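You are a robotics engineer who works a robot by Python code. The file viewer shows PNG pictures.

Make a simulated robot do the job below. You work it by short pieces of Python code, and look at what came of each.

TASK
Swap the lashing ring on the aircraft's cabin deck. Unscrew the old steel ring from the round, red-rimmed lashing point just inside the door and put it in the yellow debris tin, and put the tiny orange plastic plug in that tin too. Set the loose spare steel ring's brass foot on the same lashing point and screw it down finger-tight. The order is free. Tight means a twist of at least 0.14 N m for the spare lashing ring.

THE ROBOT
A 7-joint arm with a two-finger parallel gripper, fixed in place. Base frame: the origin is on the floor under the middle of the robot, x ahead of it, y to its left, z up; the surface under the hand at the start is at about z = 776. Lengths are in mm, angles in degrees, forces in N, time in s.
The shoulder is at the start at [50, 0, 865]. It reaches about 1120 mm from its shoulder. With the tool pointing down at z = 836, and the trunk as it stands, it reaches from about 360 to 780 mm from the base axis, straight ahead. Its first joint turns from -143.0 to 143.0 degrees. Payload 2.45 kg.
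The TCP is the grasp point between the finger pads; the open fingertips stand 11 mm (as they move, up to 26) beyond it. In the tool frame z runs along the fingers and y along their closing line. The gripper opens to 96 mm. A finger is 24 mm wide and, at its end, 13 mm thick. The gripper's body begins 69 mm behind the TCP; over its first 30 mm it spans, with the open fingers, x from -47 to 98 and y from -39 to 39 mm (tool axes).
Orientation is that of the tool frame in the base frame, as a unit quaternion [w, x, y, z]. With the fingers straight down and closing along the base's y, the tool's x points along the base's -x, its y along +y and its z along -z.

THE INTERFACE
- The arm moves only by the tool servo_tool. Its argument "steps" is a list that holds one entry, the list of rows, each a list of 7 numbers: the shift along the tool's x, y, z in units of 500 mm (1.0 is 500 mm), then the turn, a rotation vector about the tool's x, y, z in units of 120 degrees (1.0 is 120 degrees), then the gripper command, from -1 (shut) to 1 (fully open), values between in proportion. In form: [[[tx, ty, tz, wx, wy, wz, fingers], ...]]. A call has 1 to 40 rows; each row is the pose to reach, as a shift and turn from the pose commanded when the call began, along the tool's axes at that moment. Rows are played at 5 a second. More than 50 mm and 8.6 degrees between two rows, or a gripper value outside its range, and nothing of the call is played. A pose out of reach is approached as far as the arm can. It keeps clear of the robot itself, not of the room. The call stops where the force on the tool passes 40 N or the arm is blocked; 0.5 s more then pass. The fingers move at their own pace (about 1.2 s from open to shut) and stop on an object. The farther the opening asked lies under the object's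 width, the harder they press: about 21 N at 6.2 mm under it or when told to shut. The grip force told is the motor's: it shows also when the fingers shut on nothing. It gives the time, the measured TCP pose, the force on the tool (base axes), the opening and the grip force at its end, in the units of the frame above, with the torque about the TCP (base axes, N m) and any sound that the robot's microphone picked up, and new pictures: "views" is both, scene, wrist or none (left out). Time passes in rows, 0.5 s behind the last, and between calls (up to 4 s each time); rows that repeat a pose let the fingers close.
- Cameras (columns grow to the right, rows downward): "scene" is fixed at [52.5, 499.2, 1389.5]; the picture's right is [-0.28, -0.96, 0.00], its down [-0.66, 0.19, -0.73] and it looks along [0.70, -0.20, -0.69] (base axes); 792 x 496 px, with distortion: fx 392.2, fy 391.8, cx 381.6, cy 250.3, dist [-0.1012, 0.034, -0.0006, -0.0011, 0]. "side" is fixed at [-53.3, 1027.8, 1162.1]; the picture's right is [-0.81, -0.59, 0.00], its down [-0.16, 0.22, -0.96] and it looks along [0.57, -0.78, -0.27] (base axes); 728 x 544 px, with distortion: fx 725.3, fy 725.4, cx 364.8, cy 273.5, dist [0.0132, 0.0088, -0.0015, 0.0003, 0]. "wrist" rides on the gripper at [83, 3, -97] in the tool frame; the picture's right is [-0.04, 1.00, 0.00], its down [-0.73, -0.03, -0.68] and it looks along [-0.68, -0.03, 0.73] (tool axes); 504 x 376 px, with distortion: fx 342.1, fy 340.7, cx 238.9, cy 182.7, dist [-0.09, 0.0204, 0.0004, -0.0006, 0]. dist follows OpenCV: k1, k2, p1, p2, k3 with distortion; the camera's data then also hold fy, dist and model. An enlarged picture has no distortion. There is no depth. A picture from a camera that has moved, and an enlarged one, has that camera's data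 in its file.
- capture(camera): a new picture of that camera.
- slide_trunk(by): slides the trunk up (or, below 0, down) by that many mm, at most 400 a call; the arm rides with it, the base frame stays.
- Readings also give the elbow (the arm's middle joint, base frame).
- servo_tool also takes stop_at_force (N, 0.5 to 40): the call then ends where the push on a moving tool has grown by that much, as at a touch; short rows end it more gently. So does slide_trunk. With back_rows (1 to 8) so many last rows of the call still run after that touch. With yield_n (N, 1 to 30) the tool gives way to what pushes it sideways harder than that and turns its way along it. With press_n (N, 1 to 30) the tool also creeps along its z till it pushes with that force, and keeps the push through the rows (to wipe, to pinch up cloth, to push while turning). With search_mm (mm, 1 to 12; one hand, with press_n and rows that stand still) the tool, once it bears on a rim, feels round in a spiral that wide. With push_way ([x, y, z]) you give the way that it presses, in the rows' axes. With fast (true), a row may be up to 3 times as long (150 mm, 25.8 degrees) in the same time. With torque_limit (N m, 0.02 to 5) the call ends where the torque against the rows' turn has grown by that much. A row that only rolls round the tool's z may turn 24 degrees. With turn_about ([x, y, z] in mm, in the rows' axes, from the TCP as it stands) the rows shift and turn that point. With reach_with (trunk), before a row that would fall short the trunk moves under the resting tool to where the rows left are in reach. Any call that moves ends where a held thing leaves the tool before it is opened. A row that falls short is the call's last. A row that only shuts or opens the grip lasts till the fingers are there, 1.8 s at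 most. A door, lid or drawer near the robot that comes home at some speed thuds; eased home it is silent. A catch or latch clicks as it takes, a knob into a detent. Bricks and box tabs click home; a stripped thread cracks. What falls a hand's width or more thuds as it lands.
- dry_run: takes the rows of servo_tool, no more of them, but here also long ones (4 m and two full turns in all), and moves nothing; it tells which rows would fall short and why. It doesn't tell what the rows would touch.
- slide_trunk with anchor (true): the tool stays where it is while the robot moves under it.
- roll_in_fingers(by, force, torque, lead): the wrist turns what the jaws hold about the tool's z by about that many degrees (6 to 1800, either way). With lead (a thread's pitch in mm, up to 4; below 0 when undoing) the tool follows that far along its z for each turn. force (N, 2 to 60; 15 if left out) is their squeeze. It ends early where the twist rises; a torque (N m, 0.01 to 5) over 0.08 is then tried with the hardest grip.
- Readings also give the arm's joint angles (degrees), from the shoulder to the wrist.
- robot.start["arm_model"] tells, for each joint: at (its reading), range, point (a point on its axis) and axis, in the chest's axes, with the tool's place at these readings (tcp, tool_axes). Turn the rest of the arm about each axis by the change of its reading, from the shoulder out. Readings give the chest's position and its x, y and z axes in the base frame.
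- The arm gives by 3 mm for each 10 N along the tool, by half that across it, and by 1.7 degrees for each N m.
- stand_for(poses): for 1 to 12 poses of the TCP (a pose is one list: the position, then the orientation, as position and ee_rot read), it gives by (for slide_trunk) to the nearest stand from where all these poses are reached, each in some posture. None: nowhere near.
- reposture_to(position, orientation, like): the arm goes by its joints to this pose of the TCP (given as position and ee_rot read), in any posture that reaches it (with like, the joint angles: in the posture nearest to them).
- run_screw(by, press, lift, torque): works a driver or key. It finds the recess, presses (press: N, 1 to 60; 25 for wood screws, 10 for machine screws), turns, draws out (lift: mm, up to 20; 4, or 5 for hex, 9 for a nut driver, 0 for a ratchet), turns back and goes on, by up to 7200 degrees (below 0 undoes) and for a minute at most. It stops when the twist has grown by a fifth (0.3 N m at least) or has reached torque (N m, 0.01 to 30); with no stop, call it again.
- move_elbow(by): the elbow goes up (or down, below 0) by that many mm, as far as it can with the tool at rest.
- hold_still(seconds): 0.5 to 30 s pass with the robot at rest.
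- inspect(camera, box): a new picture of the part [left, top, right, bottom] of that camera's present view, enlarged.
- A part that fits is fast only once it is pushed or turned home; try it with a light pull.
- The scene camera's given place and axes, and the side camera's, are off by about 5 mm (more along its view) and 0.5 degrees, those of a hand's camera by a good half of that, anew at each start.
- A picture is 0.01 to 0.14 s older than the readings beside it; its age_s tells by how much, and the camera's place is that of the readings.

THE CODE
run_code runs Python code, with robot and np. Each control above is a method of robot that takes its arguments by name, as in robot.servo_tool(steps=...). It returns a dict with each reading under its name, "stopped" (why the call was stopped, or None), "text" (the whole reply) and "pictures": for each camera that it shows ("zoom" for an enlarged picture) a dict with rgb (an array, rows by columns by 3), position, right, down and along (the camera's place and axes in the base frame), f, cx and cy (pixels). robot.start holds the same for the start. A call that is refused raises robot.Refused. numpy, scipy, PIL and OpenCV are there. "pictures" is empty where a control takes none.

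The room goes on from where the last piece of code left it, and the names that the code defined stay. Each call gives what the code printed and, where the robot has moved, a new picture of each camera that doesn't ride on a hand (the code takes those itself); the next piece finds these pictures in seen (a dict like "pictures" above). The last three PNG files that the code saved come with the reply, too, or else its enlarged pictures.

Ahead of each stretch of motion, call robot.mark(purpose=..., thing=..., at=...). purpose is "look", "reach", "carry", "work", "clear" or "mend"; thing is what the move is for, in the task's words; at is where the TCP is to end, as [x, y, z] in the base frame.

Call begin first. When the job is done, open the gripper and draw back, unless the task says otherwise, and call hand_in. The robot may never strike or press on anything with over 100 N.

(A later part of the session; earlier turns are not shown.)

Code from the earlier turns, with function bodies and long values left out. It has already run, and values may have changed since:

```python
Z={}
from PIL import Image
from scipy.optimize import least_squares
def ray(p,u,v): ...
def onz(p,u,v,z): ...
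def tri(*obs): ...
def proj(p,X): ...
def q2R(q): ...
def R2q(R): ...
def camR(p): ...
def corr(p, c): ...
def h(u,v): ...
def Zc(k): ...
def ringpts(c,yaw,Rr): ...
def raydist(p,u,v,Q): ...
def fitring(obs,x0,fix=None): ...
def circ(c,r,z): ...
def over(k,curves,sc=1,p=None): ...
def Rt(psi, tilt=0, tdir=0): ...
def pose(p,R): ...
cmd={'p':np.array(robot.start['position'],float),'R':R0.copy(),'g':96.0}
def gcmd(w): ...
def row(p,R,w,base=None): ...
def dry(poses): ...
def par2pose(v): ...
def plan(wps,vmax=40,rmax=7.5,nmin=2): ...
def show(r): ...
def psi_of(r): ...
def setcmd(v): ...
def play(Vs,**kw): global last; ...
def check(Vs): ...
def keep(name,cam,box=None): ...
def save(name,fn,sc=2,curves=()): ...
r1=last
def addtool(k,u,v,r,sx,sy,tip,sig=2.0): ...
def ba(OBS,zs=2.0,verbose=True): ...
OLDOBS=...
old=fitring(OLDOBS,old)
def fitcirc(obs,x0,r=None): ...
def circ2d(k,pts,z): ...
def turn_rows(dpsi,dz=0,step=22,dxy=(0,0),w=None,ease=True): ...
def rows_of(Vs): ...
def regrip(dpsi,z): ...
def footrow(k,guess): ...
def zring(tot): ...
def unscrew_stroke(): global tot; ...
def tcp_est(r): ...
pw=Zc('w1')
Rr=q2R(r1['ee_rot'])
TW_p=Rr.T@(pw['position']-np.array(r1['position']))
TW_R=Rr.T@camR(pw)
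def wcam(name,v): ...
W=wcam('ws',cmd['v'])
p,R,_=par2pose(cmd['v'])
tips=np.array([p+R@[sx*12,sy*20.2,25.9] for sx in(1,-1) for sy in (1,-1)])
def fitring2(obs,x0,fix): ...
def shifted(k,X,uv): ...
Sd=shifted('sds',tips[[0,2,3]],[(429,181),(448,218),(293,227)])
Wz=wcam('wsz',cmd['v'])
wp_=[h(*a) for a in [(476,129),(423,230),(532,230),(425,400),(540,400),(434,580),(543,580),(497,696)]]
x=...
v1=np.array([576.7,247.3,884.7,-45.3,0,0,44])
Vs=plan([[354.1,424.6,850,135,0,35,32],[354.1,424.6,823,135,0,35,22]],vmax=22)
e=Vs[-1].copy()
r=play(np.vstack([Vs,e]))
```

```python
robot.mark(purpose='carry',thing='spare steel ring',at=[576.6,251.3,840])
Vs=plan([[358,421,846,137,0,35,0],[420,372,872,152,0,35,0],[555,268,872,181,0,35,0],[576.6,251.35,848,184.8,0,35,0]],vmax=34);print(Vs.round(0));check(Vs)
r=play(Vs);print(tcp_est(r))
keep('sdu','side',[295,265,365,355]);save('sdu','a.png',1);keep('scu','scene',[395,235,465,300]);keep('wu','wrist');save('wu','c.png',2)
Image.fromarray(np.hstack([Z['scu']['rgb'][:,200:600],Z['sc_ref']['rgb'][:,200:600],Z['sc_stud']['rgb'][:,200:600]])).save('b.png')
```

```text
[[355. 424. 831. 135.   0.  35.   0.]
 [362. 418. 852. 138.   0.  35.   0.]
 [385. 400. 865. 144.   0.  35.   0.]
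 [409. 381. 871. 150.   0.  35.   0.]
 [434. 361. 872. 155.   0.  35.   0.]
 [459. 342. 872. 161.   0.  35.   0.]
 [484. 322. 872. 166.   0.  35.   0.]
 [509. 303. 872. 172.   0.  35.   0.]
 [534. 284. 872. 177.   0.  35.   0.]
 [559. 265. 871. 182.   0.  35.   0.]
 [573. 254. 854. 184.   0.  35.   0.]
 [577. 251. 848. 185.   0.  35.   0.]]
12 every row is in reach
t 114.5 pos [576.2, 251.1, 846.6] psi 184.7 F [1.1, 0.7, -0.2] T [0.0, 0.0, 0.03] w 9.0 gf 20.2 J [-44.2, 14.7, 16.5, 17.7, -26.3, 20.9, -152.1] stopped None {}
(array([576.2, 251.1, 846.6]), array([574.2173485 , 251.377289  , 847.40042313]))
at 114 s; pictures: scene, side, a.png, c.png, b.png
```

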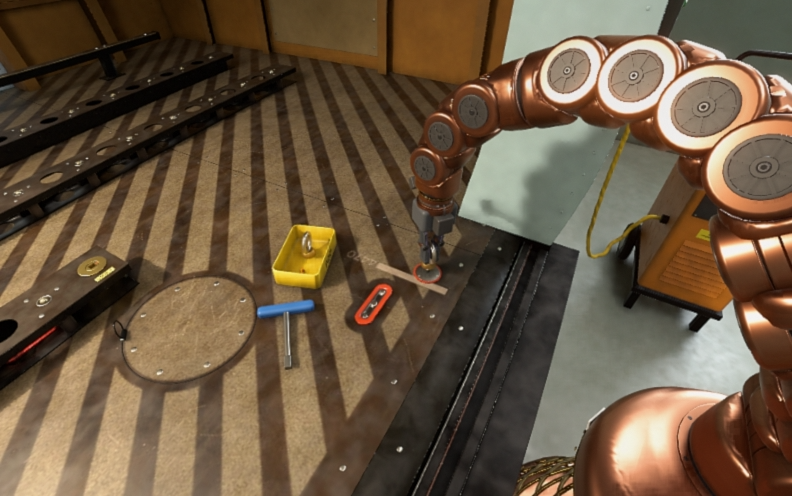

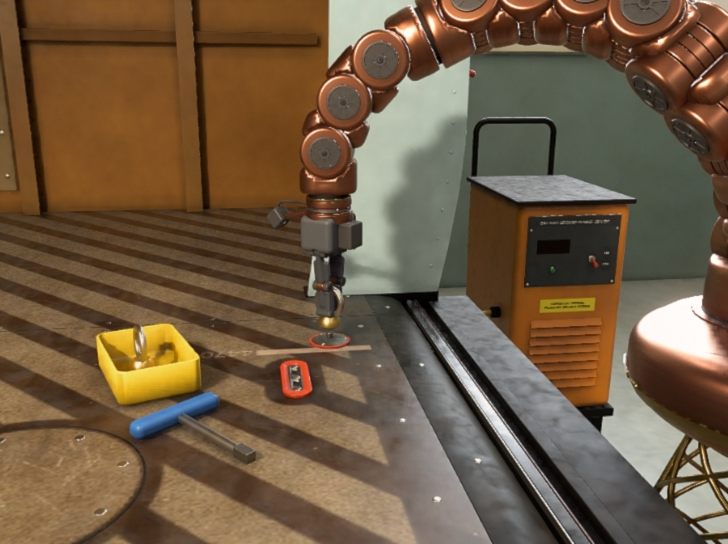

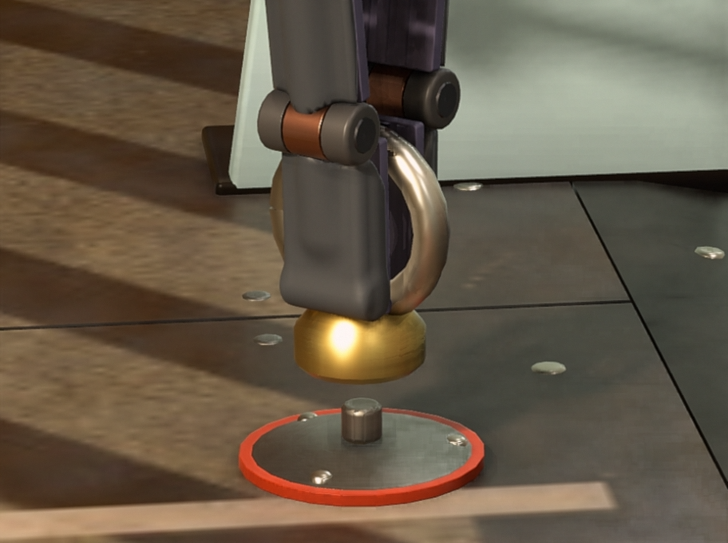

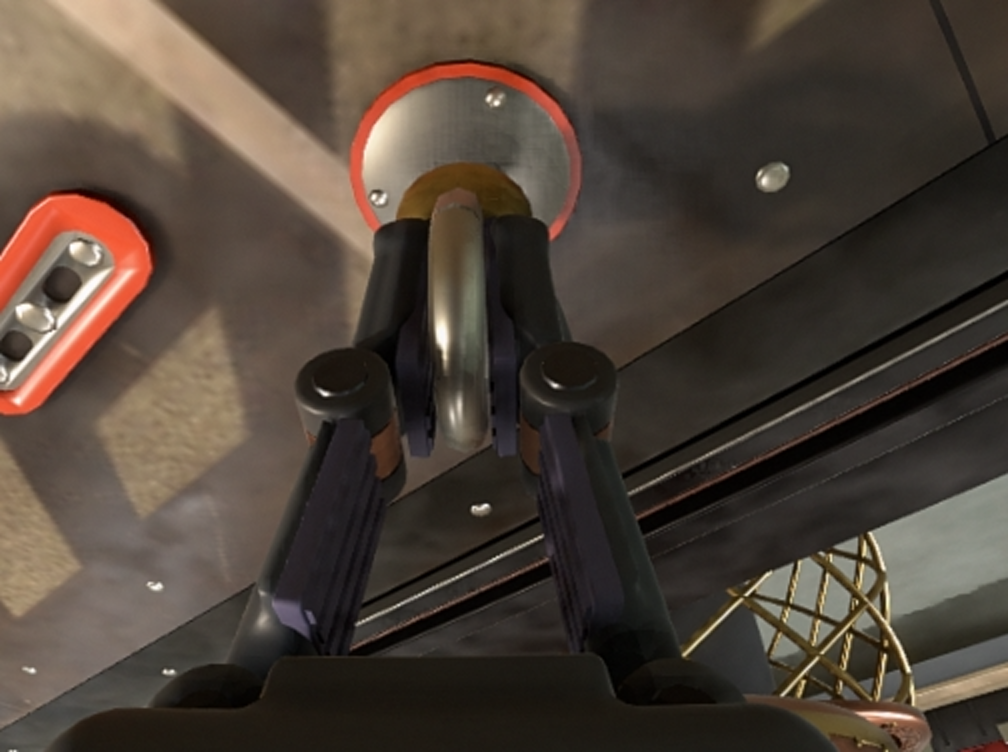

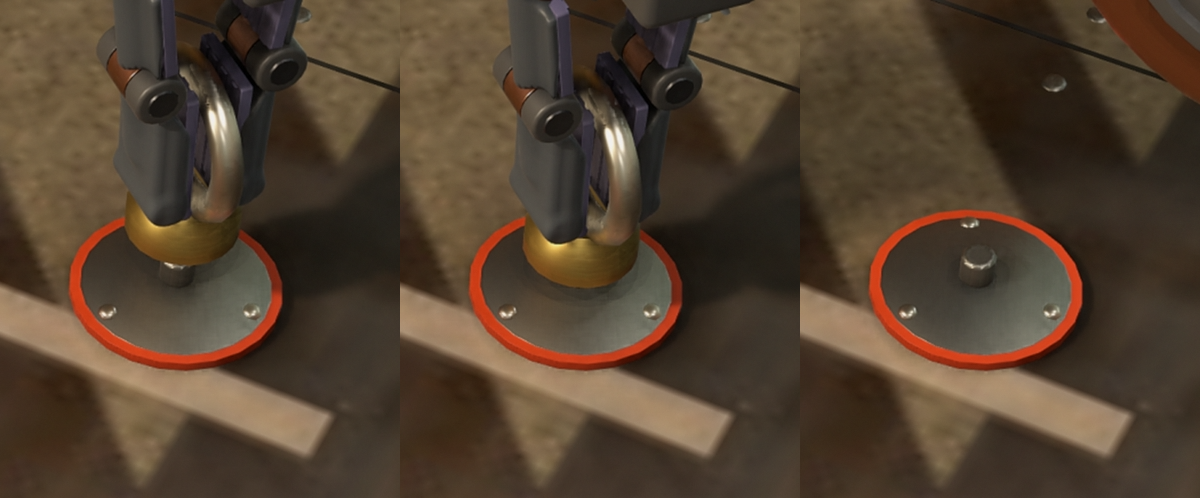

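```python
a=cmd['v'].copy();a[:2]+=[-0.35,-0.4];Vs=np.tile(a,(6,1));Vs[:,2]=[844,841,839.5,838,836.5,835]
r=play(Vs,stop_at_force=4);print(tcp_est(r))
keep('sdu','side',[295,265,365,355]);keep('scu','scene',[395,235,465,300])
Image.fromarray(np.hstack([Z['sdu']['rgb'][150:520,220:500],Z['sd_rest']['rgb'][150:520,220:500]])).resize((1120,740),Image.LANCZOS).save('a.png')
Image.fromarray(np.hstack([Z['scu']['rgb'][:,200:600],Z['sc_ref']['rgb'][:,200:600]])).save('b.png')
```

```text
t 116.1 pos [575.4, 252.1, 838.3] psi 184.6 F [0.3, 3.5, -0.3] T [0.06, -0.01, 0.05] w 9.0 gf 21.2 J [-43.9, 14.9, 16.6, 17.9, -26.3, 20.4, -151.9] stopped stopped in row 6: the force on the tool changed by as much as was asked; the commanded pose now lies on the row's line, as far along as the tool got {}
!! STOPPED t: 116.1
position: [575.4, 252.1, 838.3]
ee_rot: [0.0, 0.999, 0.04, 0.001]
ft_force: [0.3, 3.5, -0.3]
ft_torque: [0.06, -0.01, 0.05]
gripper_width: 9.0
gripper_force: 21.2
joint angles: [-43.9, 14.9, 16.6, 17.9, -26.3, 20.4, -151.9]
elbow: [419.5, 152.1, 1231.0]
joints allow a turn about the tool's z of: [340.0, -20.0]
trunk travel left (down, up): [-525.0, 115.0]
chest position: [0.6, 0.8, 950.4]
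chest axes: [[1.0, 0.0001, -0.0001], [-0.0001, 1.0, -0.0003], [0.0001, 0.0003, 1.0]]
stopped in row 6: the force on the tool changed by as much as was asked; the commanded pose now lies on the row's line, as far along as the tool got
(array([575.4, 252.1, 838.3]), array([575.39655463, 251.34520739, 838.43363018]))
at 116 s; pictures: scene, side, a.png, b.png
```

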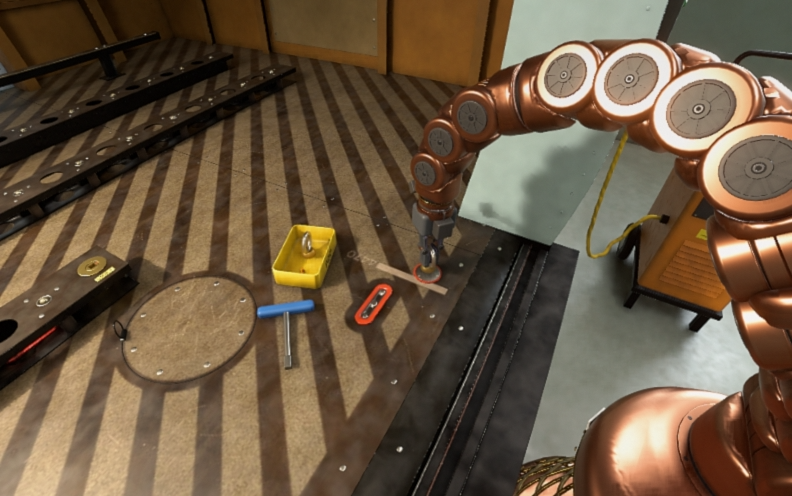

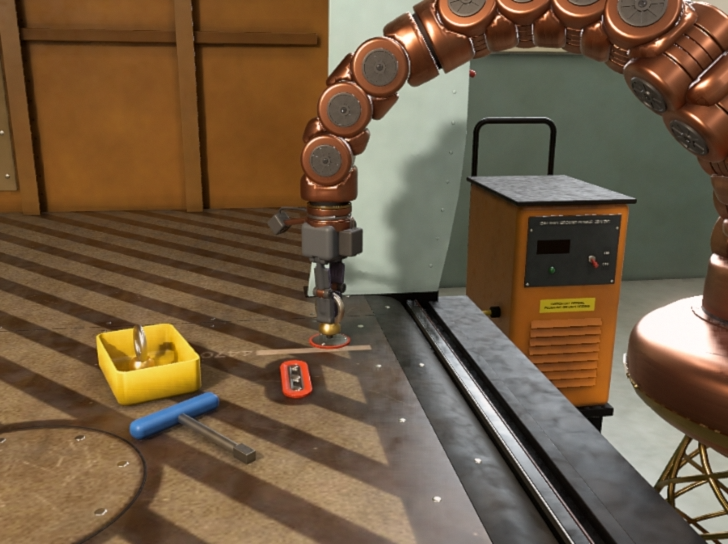

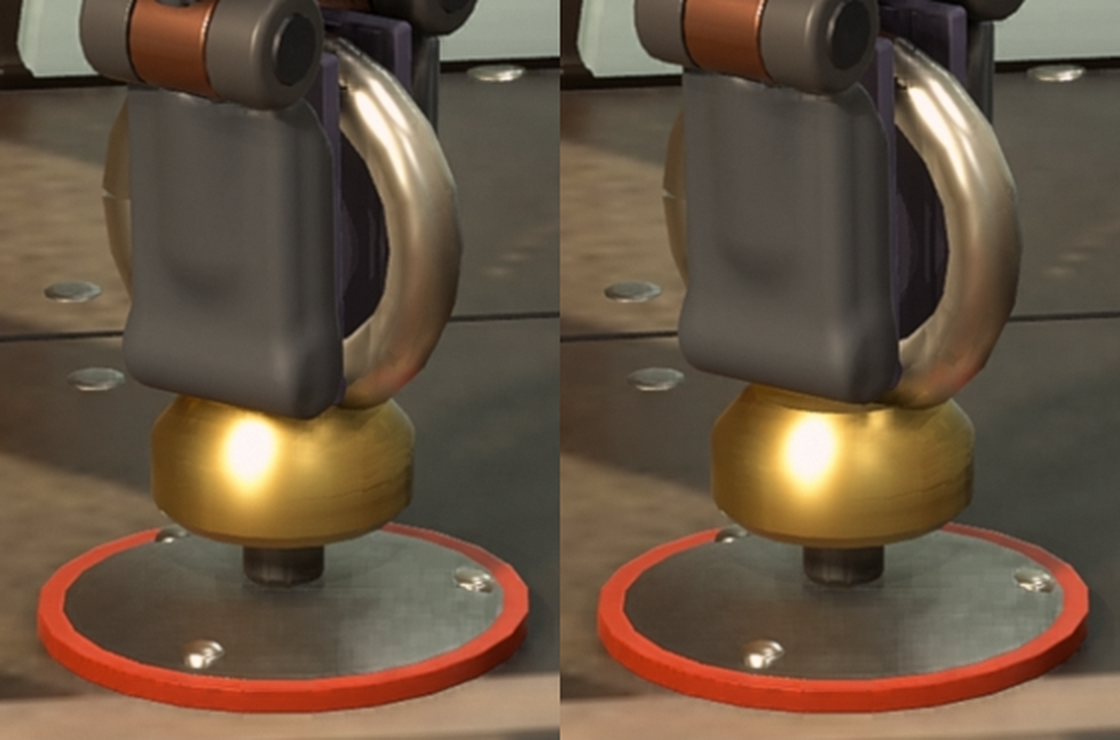

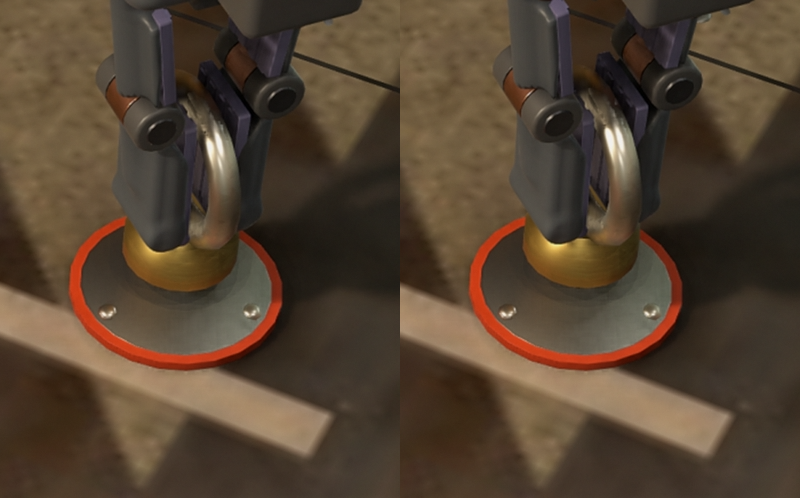

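```python
a=cmd['v'].copy();a[2]=838.2;setcmd(a)
def foot(k):
    im=Z[k]['rgb'].astype(float);y=im[...,0]-im[...,2];out=[]
    for c0 in (320,328,336,384,392,400):
        col=y[395:462,c0:c0+6].mean(1);top=np.argmax(col[:40]);idx=np.where(col[top:]<28)[0][0]+top
        hi=col[idx-4];lo=col[idx+2];th=(hi+lo)/2
        j=idx+2
        while col[j]<th: j-=1
        out.append(395+j+(col[j]-th)/(col[j]-col[j+1]))
    return np.mean(out)
print([(k,round(foot(k),2)) for k in ['sd2','sd3','sd4','sd5_0','sd_rest','sdu']])
robot.mark(purpose='work',thing='spare steel ring',at=[576.4,251.3,829])
T=turn_rows(-305,-1.27,step=20);T[:,2]-=1.0;T[:,1]+=0.35;print(T[:,3].round(0))
r=play(T,torque_limit=0.2);ton=305
keep('sdu','side',[295,265,365,355]);save('sdu','a.png',1);print(foot('sdu'));keep('wu','wrist');save('wu','b.png',2)
```

```text
Traceback (most recent call last):
  File "code38", line 11, in <module>
    print([(k,round(foot(k),2)) for k in ['sd2','sd3','sd4','sd5_0','sd_rest','sdu']])
                    ~~~~^^^
  File "code38", line 5, in foot
    col=y[395:462,c0:c0+6].mean(1);top=np.argmax(col[:40]);idx=np.where(col[top:]<28)[0][0]+top
                                                               ~~~~~~~~~~~~~~~~~~~~~~~~~^^^
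IndexError: index 0 is out of bounds for axis 0 with size 0
at 116 s; pictures: none, as the robot has not moved
```

```python
def foot(k):
    im=Z[k]['rgb'].astype(float);y=(im[...,0]-im[...,2])/(im[...,0]+im[...,2]+10);out=[]
    for c0 in (322,330,386,394):
        col=y[400:462,c0:c0+6].mean(1);g=np.diff(col);i=np.argmin(g[3:-3])+3;wt=np.maximum(-g[i-2:i+3],0)
        out.append(400+(wt@np.arange(i-2,i+3))/wt.sum())
    return np.round(out,1),round(np.mean(out),2)
for k in ['sd2','sd3','sd4','sd5_0','sd_rest','sdu']: print(k,foot(k))
```

```text
sd2 (array([450. , 452.3, 455.5, 449.6]), np.float64(451.85))
sd3 (array([448.7, 450.8, 455.4, 448.8]), np.float64(450.92))
sd4 (array([446.6, 448. , 447.9, 446.2]), np.float64(447.16))
sd5_0 (array([443.4, 449.4, 444.8, 443.3]), np.float64(445.22))
sd_rest (array([418.1, 420. , 419.7, 417.8]), np.float64(418.94))
sdu (array([418.1, 420. , 419.7, 417.8]), np.float64(418.91))
at 116 s; pictures: none, as the robot has not moved
```

```python
def togo(k):
    o=foot(k)[0];return round((449.8-(o[0]+o[3])/2)/5.66*360),o
robot.mark(purpose='work',thing='spare steel ring',at=[576.4,251.3,829])
T=turn_rows(-305,-1.27,step=20);T[:,2]-=1.0;T[:,1]+=0.35;print(T[:,3].round(0))
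r=play(T,torque_limit=0.2);ton=305
keep('sdu','side',[295,265,365,355]);save('sdu','a.png',1);print(togo('sdu'));keep('wu','wrist');save('wu','b.png',2)
```

```text
[ 178.  160.  141.  121.  101.   81.   62.   42.   22.    3.  -17.  -37.
  -56.  -76.  -96. -114. -120.]
t 119.8 pos [576.6, 250.4, 837.7] psi -120.0 F [1.3, -0.8, -0.5] T [0.04, 0.02, 0.04] w 9.0 gf 20.2 J [-12.2, 15.2, -12.1, 18.5, 19.6, 19.8, 139.8] stopped None {}
(1711, array([423. , 425. , 424.8, 422.8]))
at 120 s; pictures: scene, side, a.png, b.png
```

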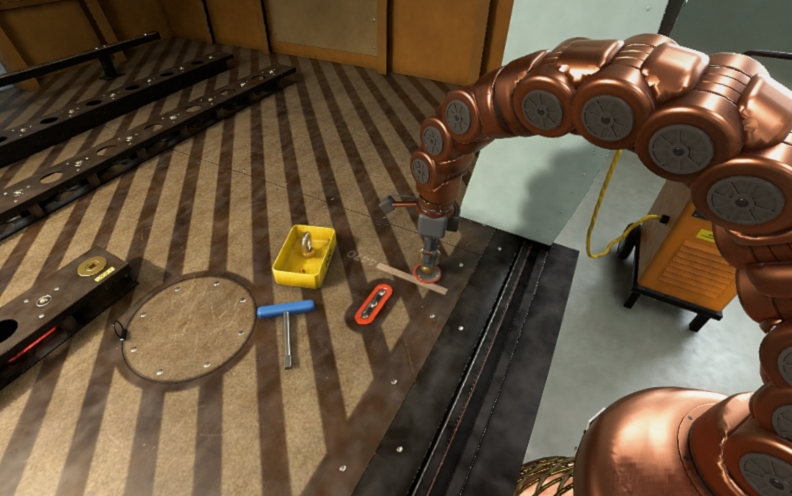

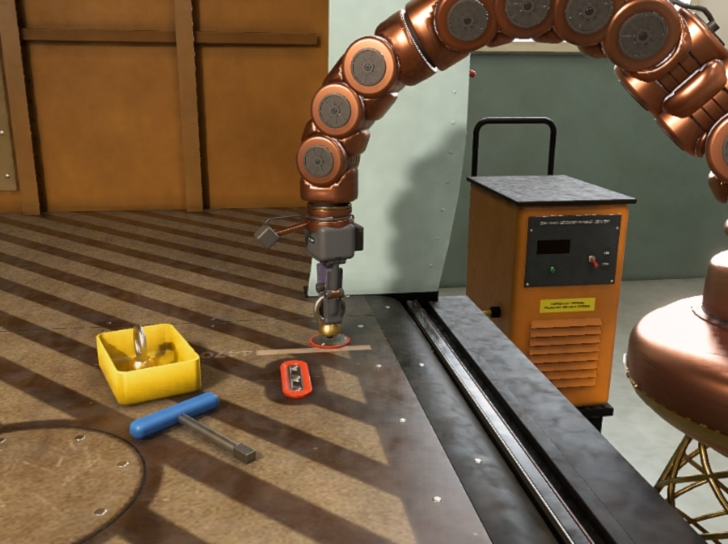

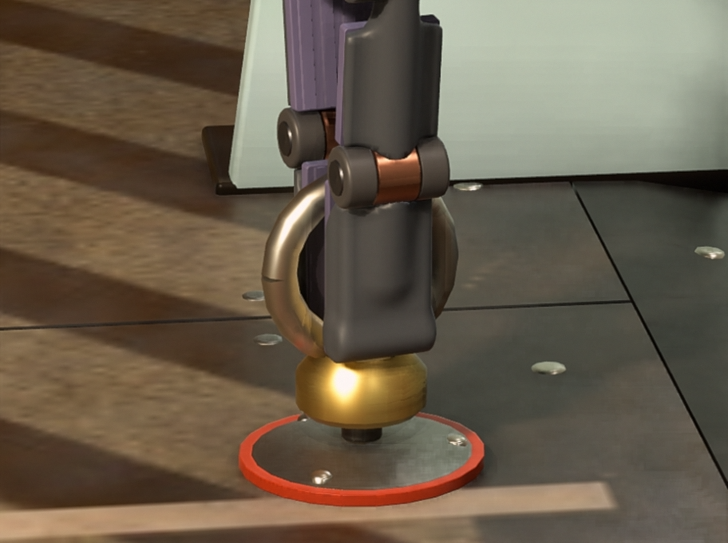

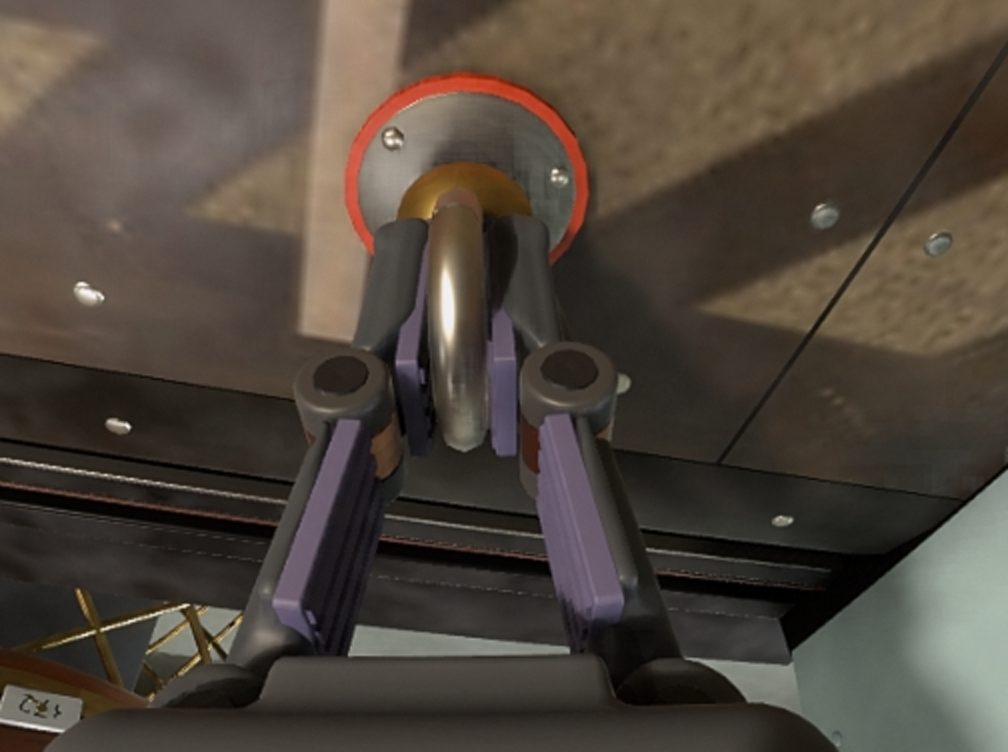

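```python
zbase=cmd['v'][2]+0.8+1.5*305/360
def screw_stroke():
    global ton
    r=regrip(180,zbase-1.5*ton/360)
    if r['stopped'] or not 7<r['gripper_width']<11 or r['gripper_force']<15: print('odd grip');return False
    r=play(turn_rows(-180,-0.85),torque_limit=0.2)
    if r['stopped']: return False
    ton+=180;keep('sdu','side',[295,265,365,355]);g=togo('sdu');print('turned',ton,'to go',g,'expected',2020-ton)
    return abs(g[0]-(2020-ton))<90 and np.hypot(*r['ft_force'][:2])<10 and r['gripper_force']>15
for i in range(5):
    if not screw_stroke(): break
save('sdu','a.png',1)
```

```text
t 124.5 pos [576.7, 250.4, 838.1] psi 59.2 F [0.5, 1.2, -0.2] T [0.07, 0.05, 0.0] w 9.0 gf 21.0 J [10.1, 14.9, -29.5, 14.9, 42.5, 21.7, -40.8] stopped None {}
t 126.8 pos [576.8, 251.8, 836.8] psi -120.4 F [5.3, 7.0, -0.5] T [0.11, -0.05, 0.06] w 9.0 gf 20.5 J [0.7, 15.4, -23.2, 17.1, 35.6, 20.0, 137.4] stopped None {}
turned 485 to go (1527, array([425.9, 428. , 427.7, 425.7])) expected 1535
t 131.5 pos [575.9, 251.3, 837.4] psi 59.7 F [2.3, 0.1, -0.3] T [-0.04, -0.02, 0.01] w 9.0 gf 20.4 J [1.8, 15.5, -24.1, 16.9, 36.5, 20.0, -42.7] stopped None {}
t 133.9 pos [576.6, 251.9, 836.6] psi -120.3 F [4.8, 2.4, 3.5] T [-0.05, -0.12, 0.0] w 9.0 gf 21.0 J [-0.3, 15.7, -22.5, 17.2, 34.2, 19.7, 137.8] stopped None {}
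turned 665 to go (1336, array([428.9, 430.8, 430.6, 428.7])) expected 1355
t 138.2 pos [574.3, 249.1, 836.8] psi 60.0 F [1.9, -0.8, -0.6] T [-0.04, -0.02, -0.03] w 9.0 gf 20.9 J [-9.4, 15.8, -14.9, 18.6, 23.6, 18.9, -41.3] stopped None {}
t 140.6 pos [576.9, 252.4, 835.5] psi -120.4 F [3.7, 8.0, 0.7] T [0.14, -0.16, 0.05] w 9.0 gf 20.5 J [-2.4, 15.5, -20.9, 17.6, 32.6, 19.6, 137.5] stopped None {}
turned 845 to go (1154, array([431.7, 432.6, 433.8, 431.6])) expected 1175
t 145.4 pos [575.9, 250.4, 833.6] psi 59.6 F [0.0, -0.1, -0.7] T [-0.03, 0.01, -0.03] w 9.0 gf 20.1 J [-14.5, 16.1, -10.4, 19.1, 16.6, 18.3, -39.0] stopped None {}
t 147.8 pos [576.5, 251.5, 834.2] psi -120.5 F [1.7, 6.0, 0.6] T [0.2, -0.07, 0.05] w 9.0 gf 20.7 J [-3.5, 15.6, -19.9, 17.7, 31.0, 19.5, 138.1] stopped None {}
turned 1025 to go (989, array([433.9, 434.9, 436.7, 434.6])) expected 995
t 153.1 pos [575.5, 250.7, 834.2] psi 59.6 F [1.0, 0.8, 0.5] T [-0.01, -0.05, 0.0] w 9.0 gf 21.5 J [-17.2, 16.1, -7.8, 19.3, 12.8, 18.0, -38.2] stopped None {}
t 155.4 pos [577.3, 251.8, 834.2] psi -120.2 F [3.5, 1.7, 1.9] T [0.0, 0.04, 0.04] w 9.0 gf 20.3 J [-4.4, 15.6, -19.3, 17.9, 30.1, 19.3, 137.8] stopped None {}
turned 1205 to go (798, array([436.9, 437.7, 439.6, 437.6])) expected 815
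at 155 s; pictures: scene, side, a.png
```

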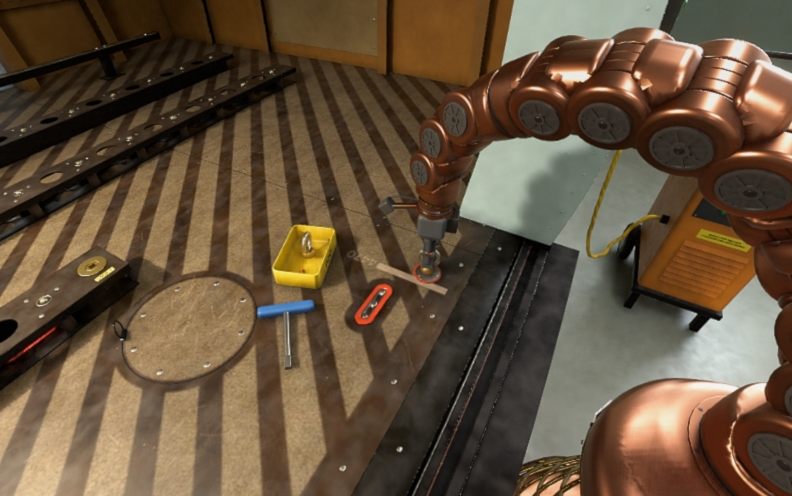

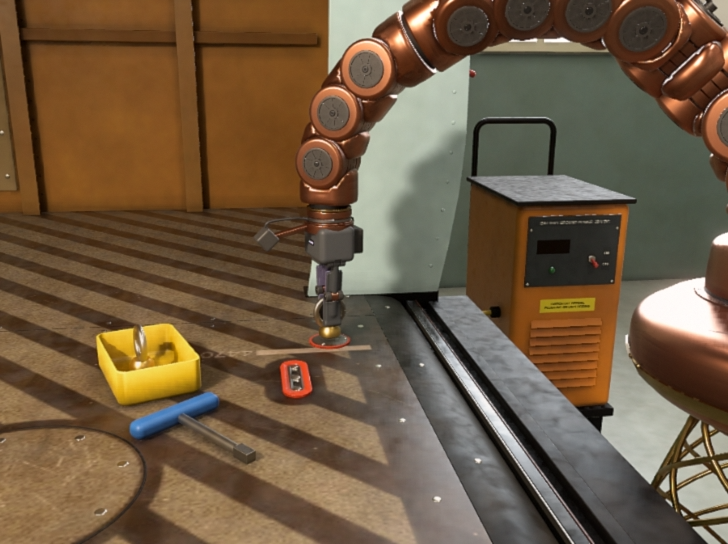

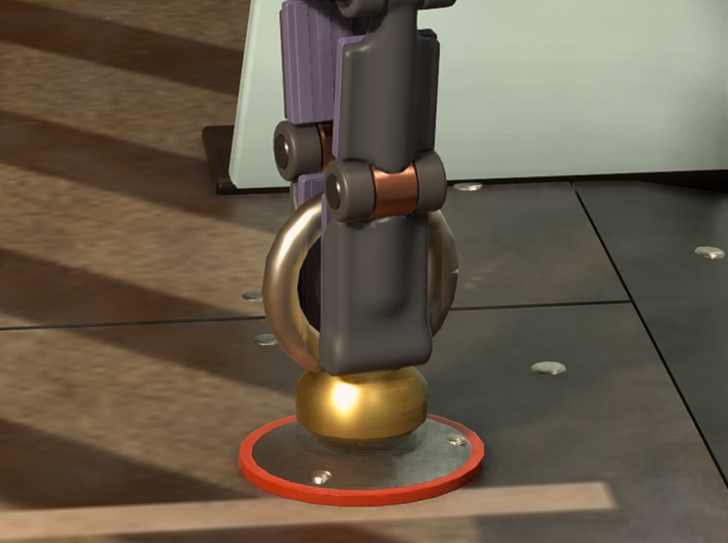

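```python
def regrip(dpsi,z,dxy=None):
    global nudge
    v=cmd['v'].copy();v[6]=63
    T=turn_rows(dpsi,z-v[2],w=63,dxy=nudge);nudge=(0,0)
    rem=np.abs(T[:,3]-T[-1,3]);T[rem<1,6]=36
    e=T[-1].copy();e[6]=0
    return play(np.vstack([v,T,e]))
nudge=(0.3,0.4)
for i in range(4):
    if togo('sdu')[0]<240: break
    if not screw_stroke(): break
save('sdu','a.png',1)
```

```text
t 159.7 pos [575.0, 250.9, 832.4] psi 60.0 F [1.2, -2.0, 0.3] T [-0.07, 0.02, -0.02] w 9.0 gf 20.1 J [-17.9, 16.1, -7.2, 19.2, 11.6, 18.3, -37.9] stopped None {}
t 162.1 pos [576.5, 251.0, 832.7] psi -120.3 F [3.3, 1.4, -0.1] T [0.16, -0.12, 0.04] w 9.0 gf 20.9 J [-4.7, 15.6, -19.0, 17.9, 29.5, 19.5, 138.2] stopped None {}
turned 1385 to go (665, array([439.9, 446.3, 442.6, 438.8])) expected 635
t 166.5 pos [574.7, 251.9, 831.6] psi 59.8 F [0.6, -1.2, 0.0] T [-0.01, -0.03, -0.02] w 9.0 gf 20.7 J [-19.3, 16.1, -5.9, 19.3, 9.6, 18.0, -37.3] stopped None {}
t 169.3 pos [577.0, 249.9, 830.6] psi -120.3 F [-0.7, 0.2, 0.1] T [-0.01, 0.03, -0.01] w 9.0 gf 20.9 J [-5.1, 15.7, -18.6, 17.8, 28.6, 19.6, 138.5] stopped None {}
turned 1565 to go (490, array([442.3, 443.6, 443.9, 441.9])) expected 455
t 173.7 pos [575.9, 252.9, 832.3] psi 59.7 F [0.0, 1.5, 0.5] T [-0.01, 0.0, 0.02] w 9.0 gf 20.9 J [-17.8, 16.1, -7.3, 19.1, 11.7, 18.3, -37.8] stopped None {}
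t 176.5 pos [576.7, 251.2, 832.2] psi -120.1 F [-0.8, -0.9, 0.8] T [0.0, -0.02, -0.03] w 9.0 gf 21.3 J [-4.8, 15.6, -18.7, 17.8, 29.1, 19.7, 138.2] stopped None {}
turned 1745 to go (305, array([445.3, 446.5, 446.8, 444.7])) expected 275
t 180.9 pos [575.7, 250.3, 831.6] psi 60.0 F [1.7, -1.2, 0.8] T [-0.02, -0.01, 0.0] w 9.0 gf 20.5 J [-17.1, 16.1, -8.0, 19.1, 12.9, 18.3, -38.3] stopped None {}
t 183.3 pos [575.8, 252.4, 829.5] psi -120.4 F [1.2, 2.8, 0.1] T [-0.03, 0.02, 0.04] w 9.0 gf 21.4 J [-4.5, 15.7, -19.0, 17.8, 29.5, 19.7, 138.5] stopped None {}
turned 1925 to go (127, array([448.1, 449.6, 455.4, 447.5])) expected 95
at 183 s; pictures: scene, side, a.png
```

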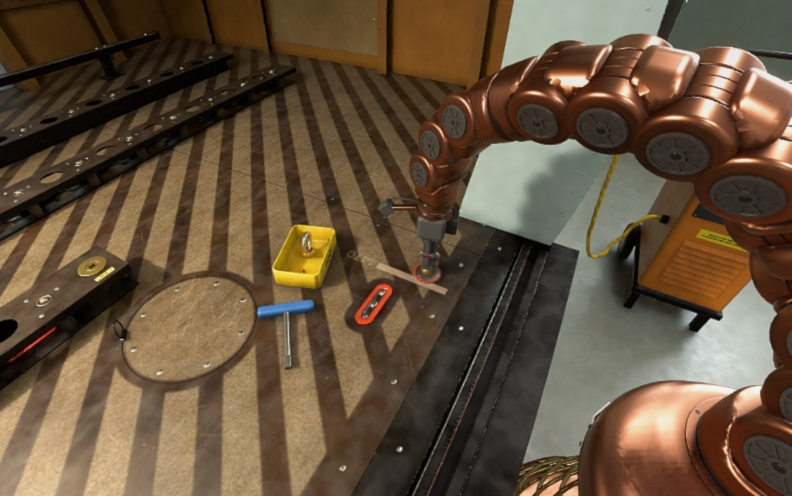

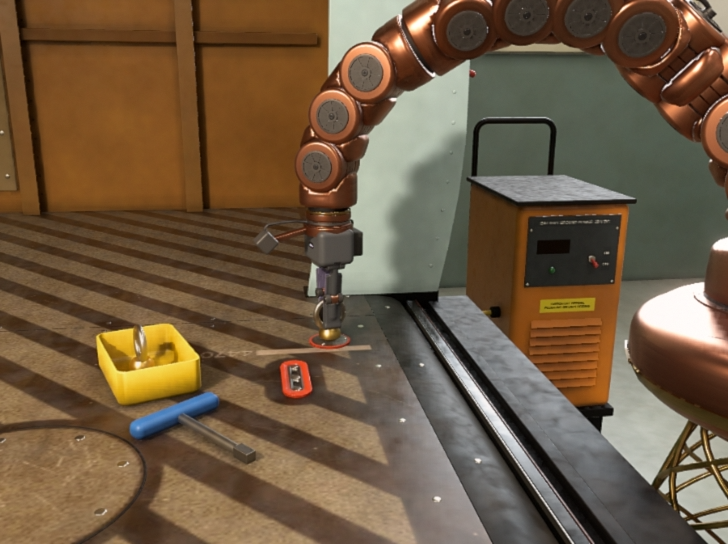

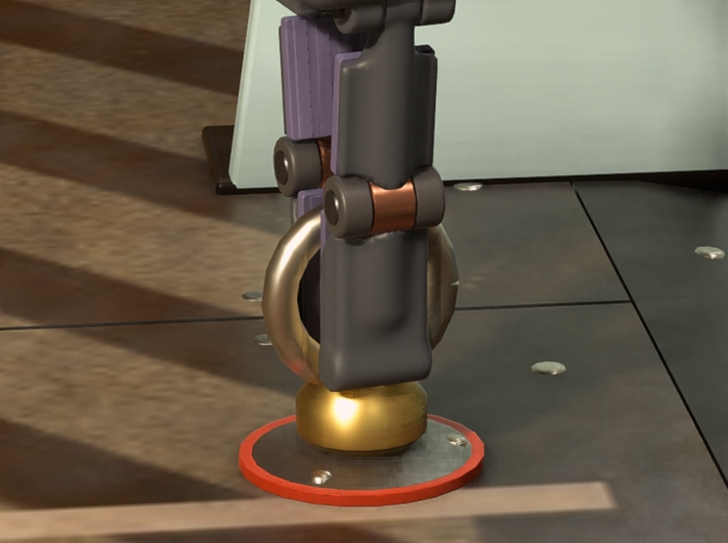

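```python
r=regrip(180,zbase-1.5*ton/360)
assert not r['stopped'] and r['gripper_force']>15
d=np.cumsum([8,14,14,11,8,6]+[4]*8+[3.5]*26);v0=cmd['v'].copy()
T=np.tile(v0,(len(d),1));T[:,3]-=d;T[:,2]-=1.5*d/360;print(d[-1])
r=play(T,torque_limit=0.18);print(psi_of(r))
keep('sdu','side',[295,265,365,355]);save('sdu','a.png',1);print(togo('sdu'));keep('wu','wrist');save('wu','b.png',2)
```

```text
t 187.6 pos [576.9, 250.6, 829.6] psi 59.6 F [2.2, -1.2, -0.4] T [-0.02, 0.0, 0.01] w 9.0 gf 20.6 J [-16.3, 16.2, -8.7, 19.1, 14.0, 18.3, -38.3] stopped None {}
184.0
t 192.9 pos [576.9, 250.9, 829.1] psi -57.5 F [-1.5, 0.0, 0.2] T [0.01, 0.01, -0.07] w 9.0 gf 20.7 J [-7.3, 15.8, -16.7, 18.2, 26.2, 19.2, 75.9] stopped stopped in row 22: the torque grew by the amount asked; the commanded pose is now the measured one {}
!! STOPPED t: 192.9
position: [576.9, 250.9, 829.1]
ee_rot: [0.0, 0.481, 0.877, 0.0]
ft_force: [-1.5, 0.0, 0.2]
ft_torque: [0.01, 0.01, -0.07]
gripper_width: 9.0
gripper_force: 20.7
joint angles: [-7.3, 15.8, -16.7, 18.2, 26.2, 19.2, 75.9]
elbow: [410.0, 193.1, 1233.9]
joints allow a turn about the tool's z of: [90.0, -260.0]
trunk travel left (down, up): [-546.0, 94.0]
chest position: [-0.1, 0.6, 971.1]
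chest axes: [[1.0, -0.0001, 0.0], [0.0001, 1.0, -0.0002], [0.0, 0.0002, 1.0]]
stopped in row 22: the torque grew by the amount asked; the commanded pose is now the measured one
-57.48607127328131
(-162, array([449.8, 452.5, 455.4, 454.9]))
at 193 s; pictures: scene, side, a.png, b.png
```

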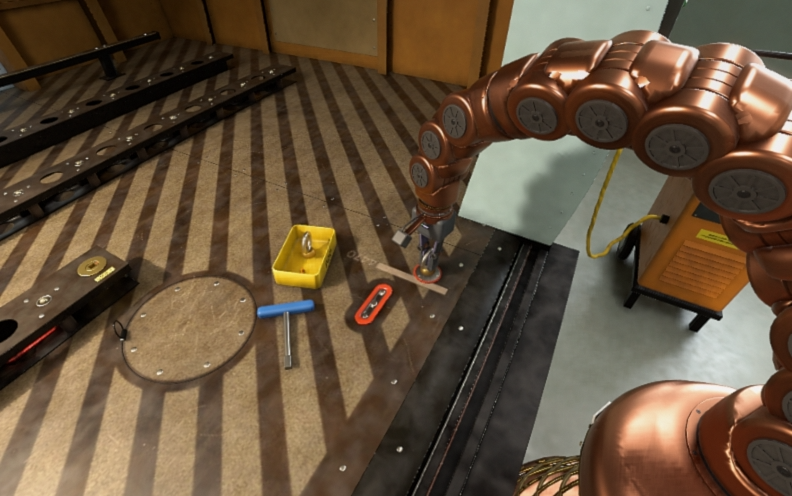

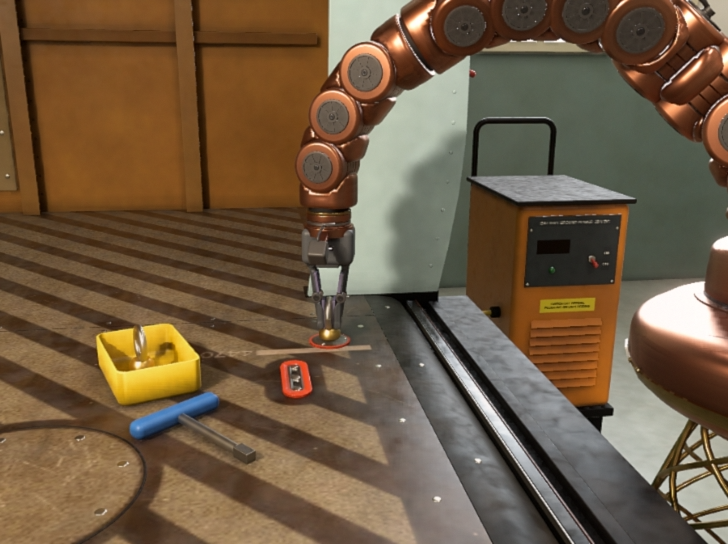

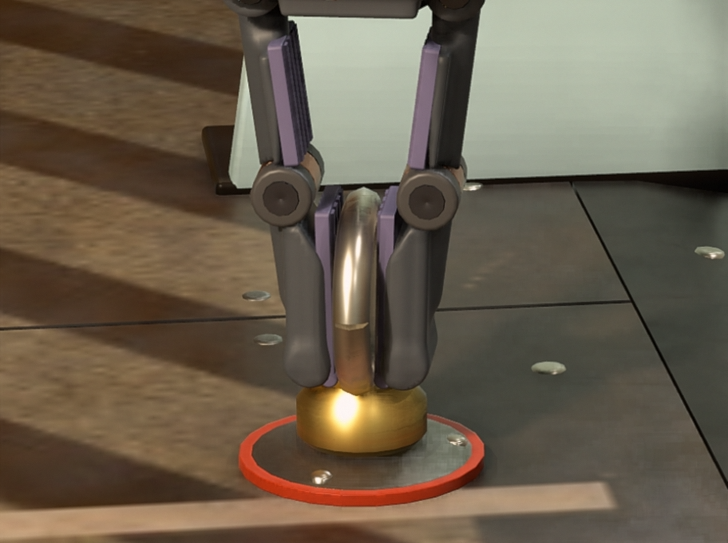

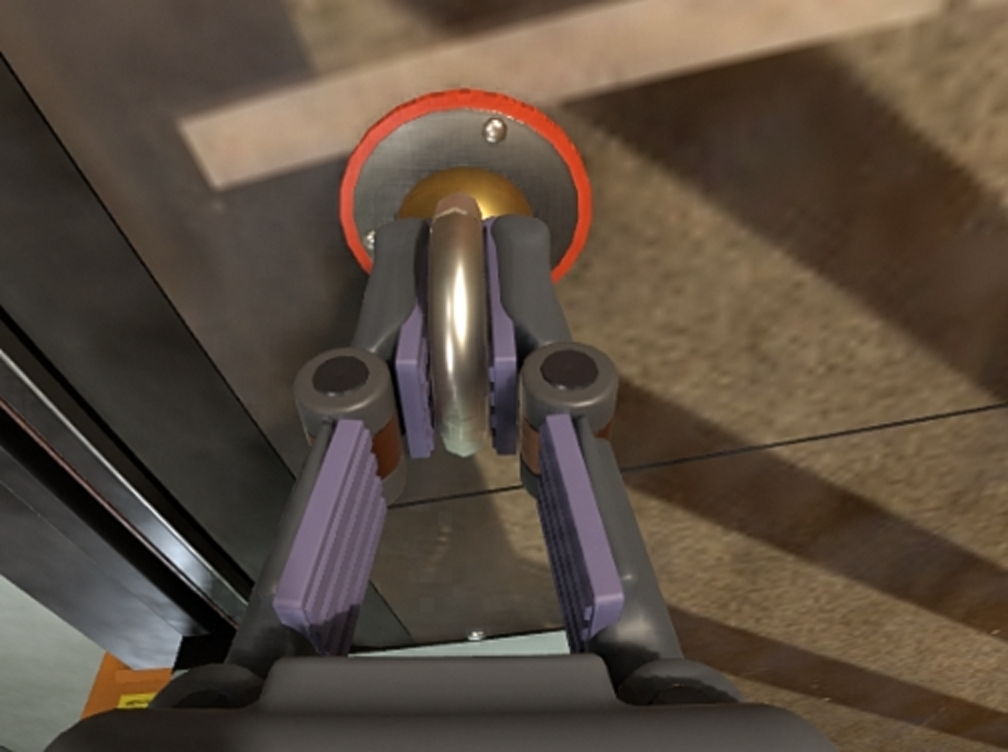

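```python
setcmd([576.7,251.2,829.4,-57.5,0,35,0])
v0=cmd['v'].copy();T=np.tile(v0,(3,1));T[:,3]-=[1,2,3]
r=play(T,torque_limit=0.4);print(r['text'])
```

```text
t 193.7 pos [576.9, 251.0, 829.1] psi -59.6 F [-1.2, -1.5, 0.8] T [-0.02, 0.01, 0.22] w 9.0 gf 20.2 J [-7.1, 15.9, -16.9, 18.1, 26.3, 19.2, 78.1] stopped None {}
t: 193.7
position: [576.9, 251.0, 829.1]
ee_rot: [0.0, 0.497, 0.868, -0.001]
ft_force: [-1.2, -1.5, 0.8]
ft_torque: [-0.02, 0.01, 0.22]
gripper_width: 9.0
gripper_force: 20.2
joint angles: [-7.1, 15.9, -16.9, 18.1, 26.3, 19.2, 78.1]
elbow: [409.1, 193.6, 1232.4]
joints allow a turn about the tool's z of: [90.0, -260.0]
trunk travel left (down, up): [-546.0, 94.0]
chest position: [-0.1, 0.6, 971.0]
chest axes: [[1.0, -0.0001, 0.0], [0.0001, 1.0, -0.0001], [0.0, 0.0001, 1.0]]
at 194 s; pictures: scene, side
```

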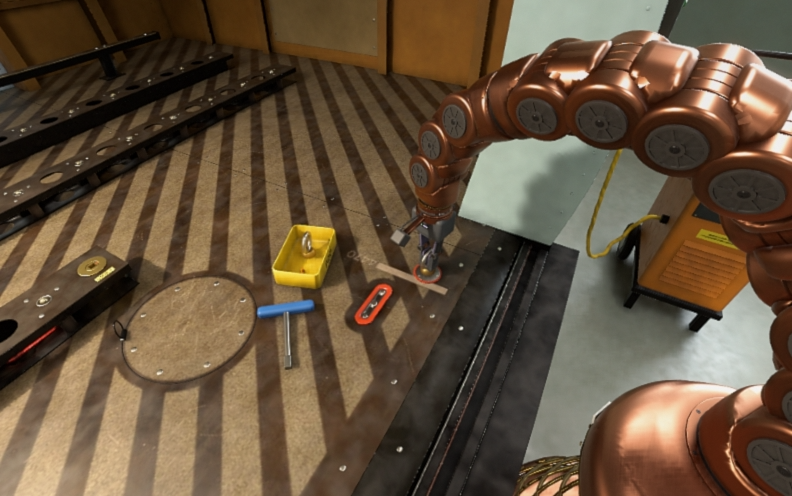

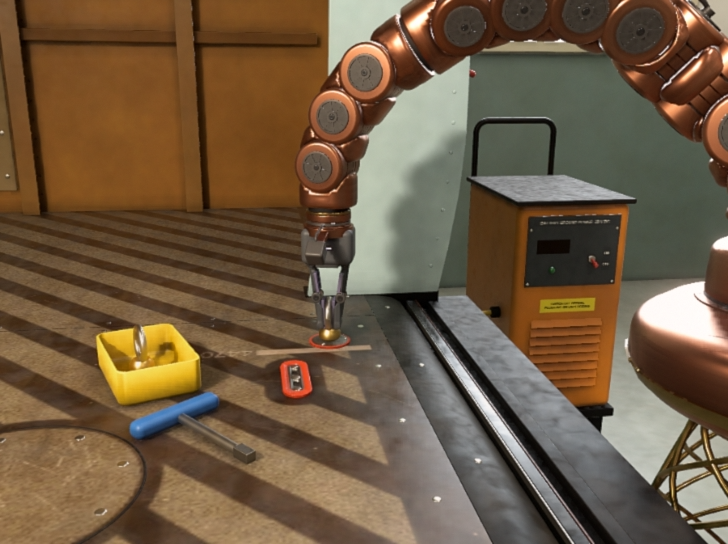

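```python
hs=robot.hold_still(seconds=0.5);print(hs['ft_torque'],hs['gripper_force'],hs['ee_rot'])
if hs['ft_torque'][2]>=0.17:
    robot.mark(purpose='clear',thing='spare steel ring',at=[535,225,980])
    a=cmd['v'].copy();a[6]=40
    setv=cmd['v'].copy();cmd['v']=a.copy()
    Vs=plan([[576.7,251.2,875,-60.5,0,35,70],[565,244,925,-55,0,35,96],[535,225,980,-45,0,35,96]],vmax=36)
    cmd['v']=setv
    r=play(np.vstack([a,Vs]))
    keep('f1','side',[295,265,365,355]);keep('f2','scene',[255,205,455,335]);keep('f3','wrist')
    save('f1','a.png',1);save('f2','b.png',1);save('f3','c.png',2)
```

```text
[0.03, 0.01, 0.19] 20.6 [0.0, 0.497, 0.868, -0.001]
t 196.7 pos [535.9, 224.6, 978.6] psi -44.7 F [0.1, 0.1, 1.0] T [0.0, -0.03, -0.04] w 95.6 gf 0.0 J [-9.5, 9.8, -13.3, 19.3, 24.5, 24.1, 60.2] stopped None {}
at 197 s; pictures: scene, side, a.png, b.png, c.png
```

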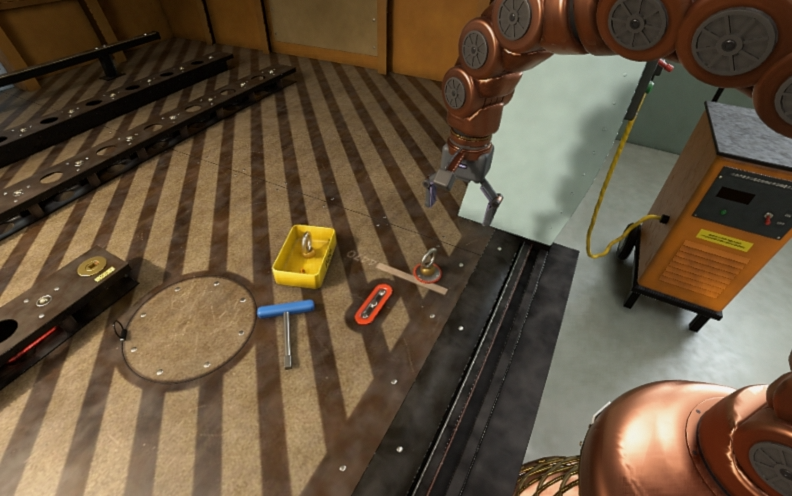

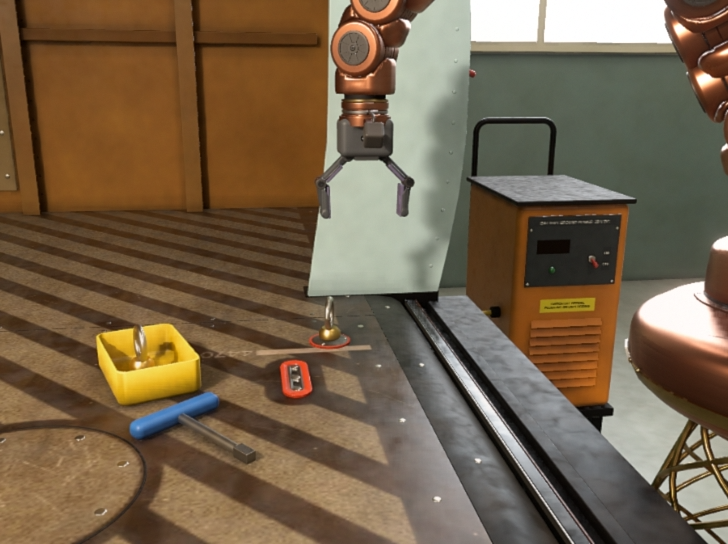

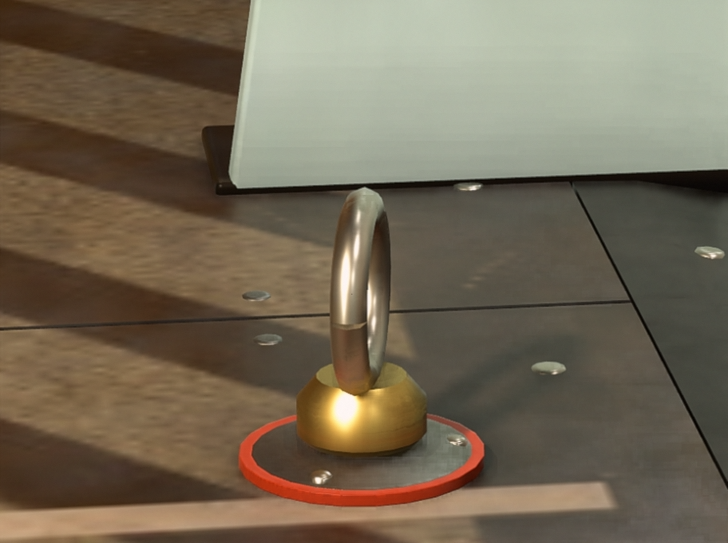

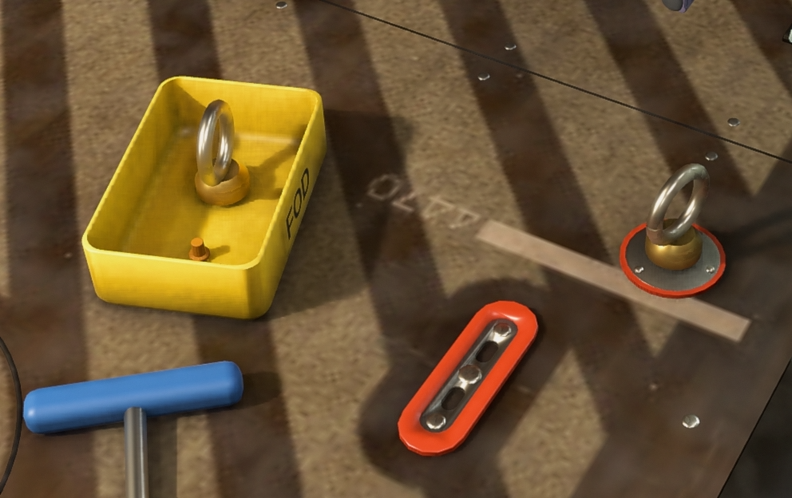

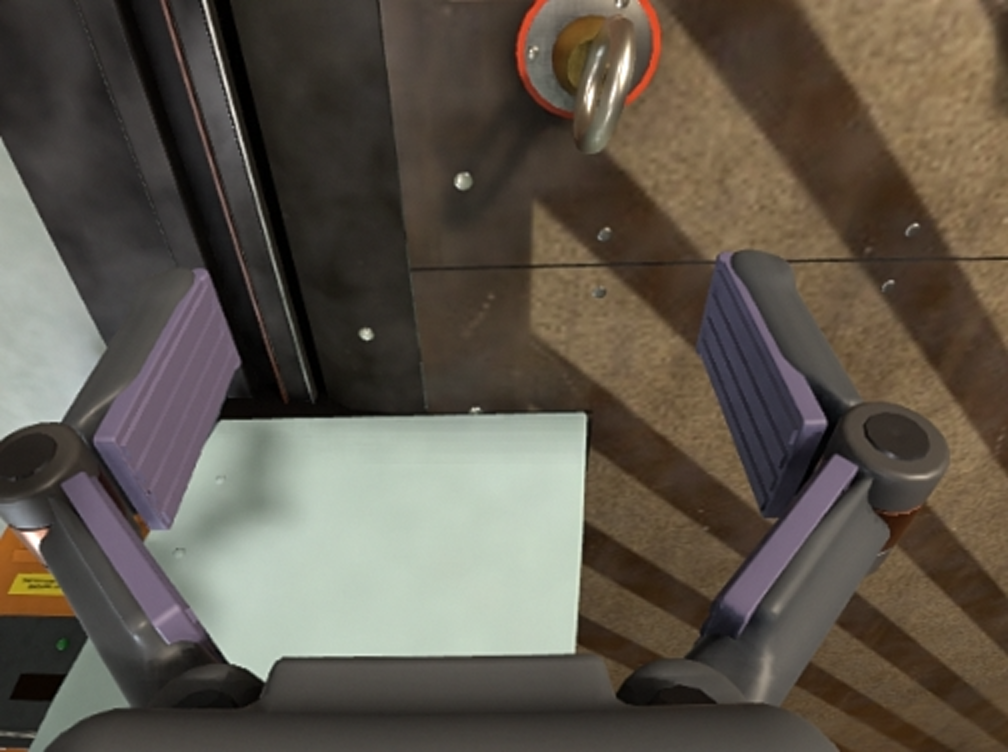

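Request:
hand_in()

```text
Handed in.
```

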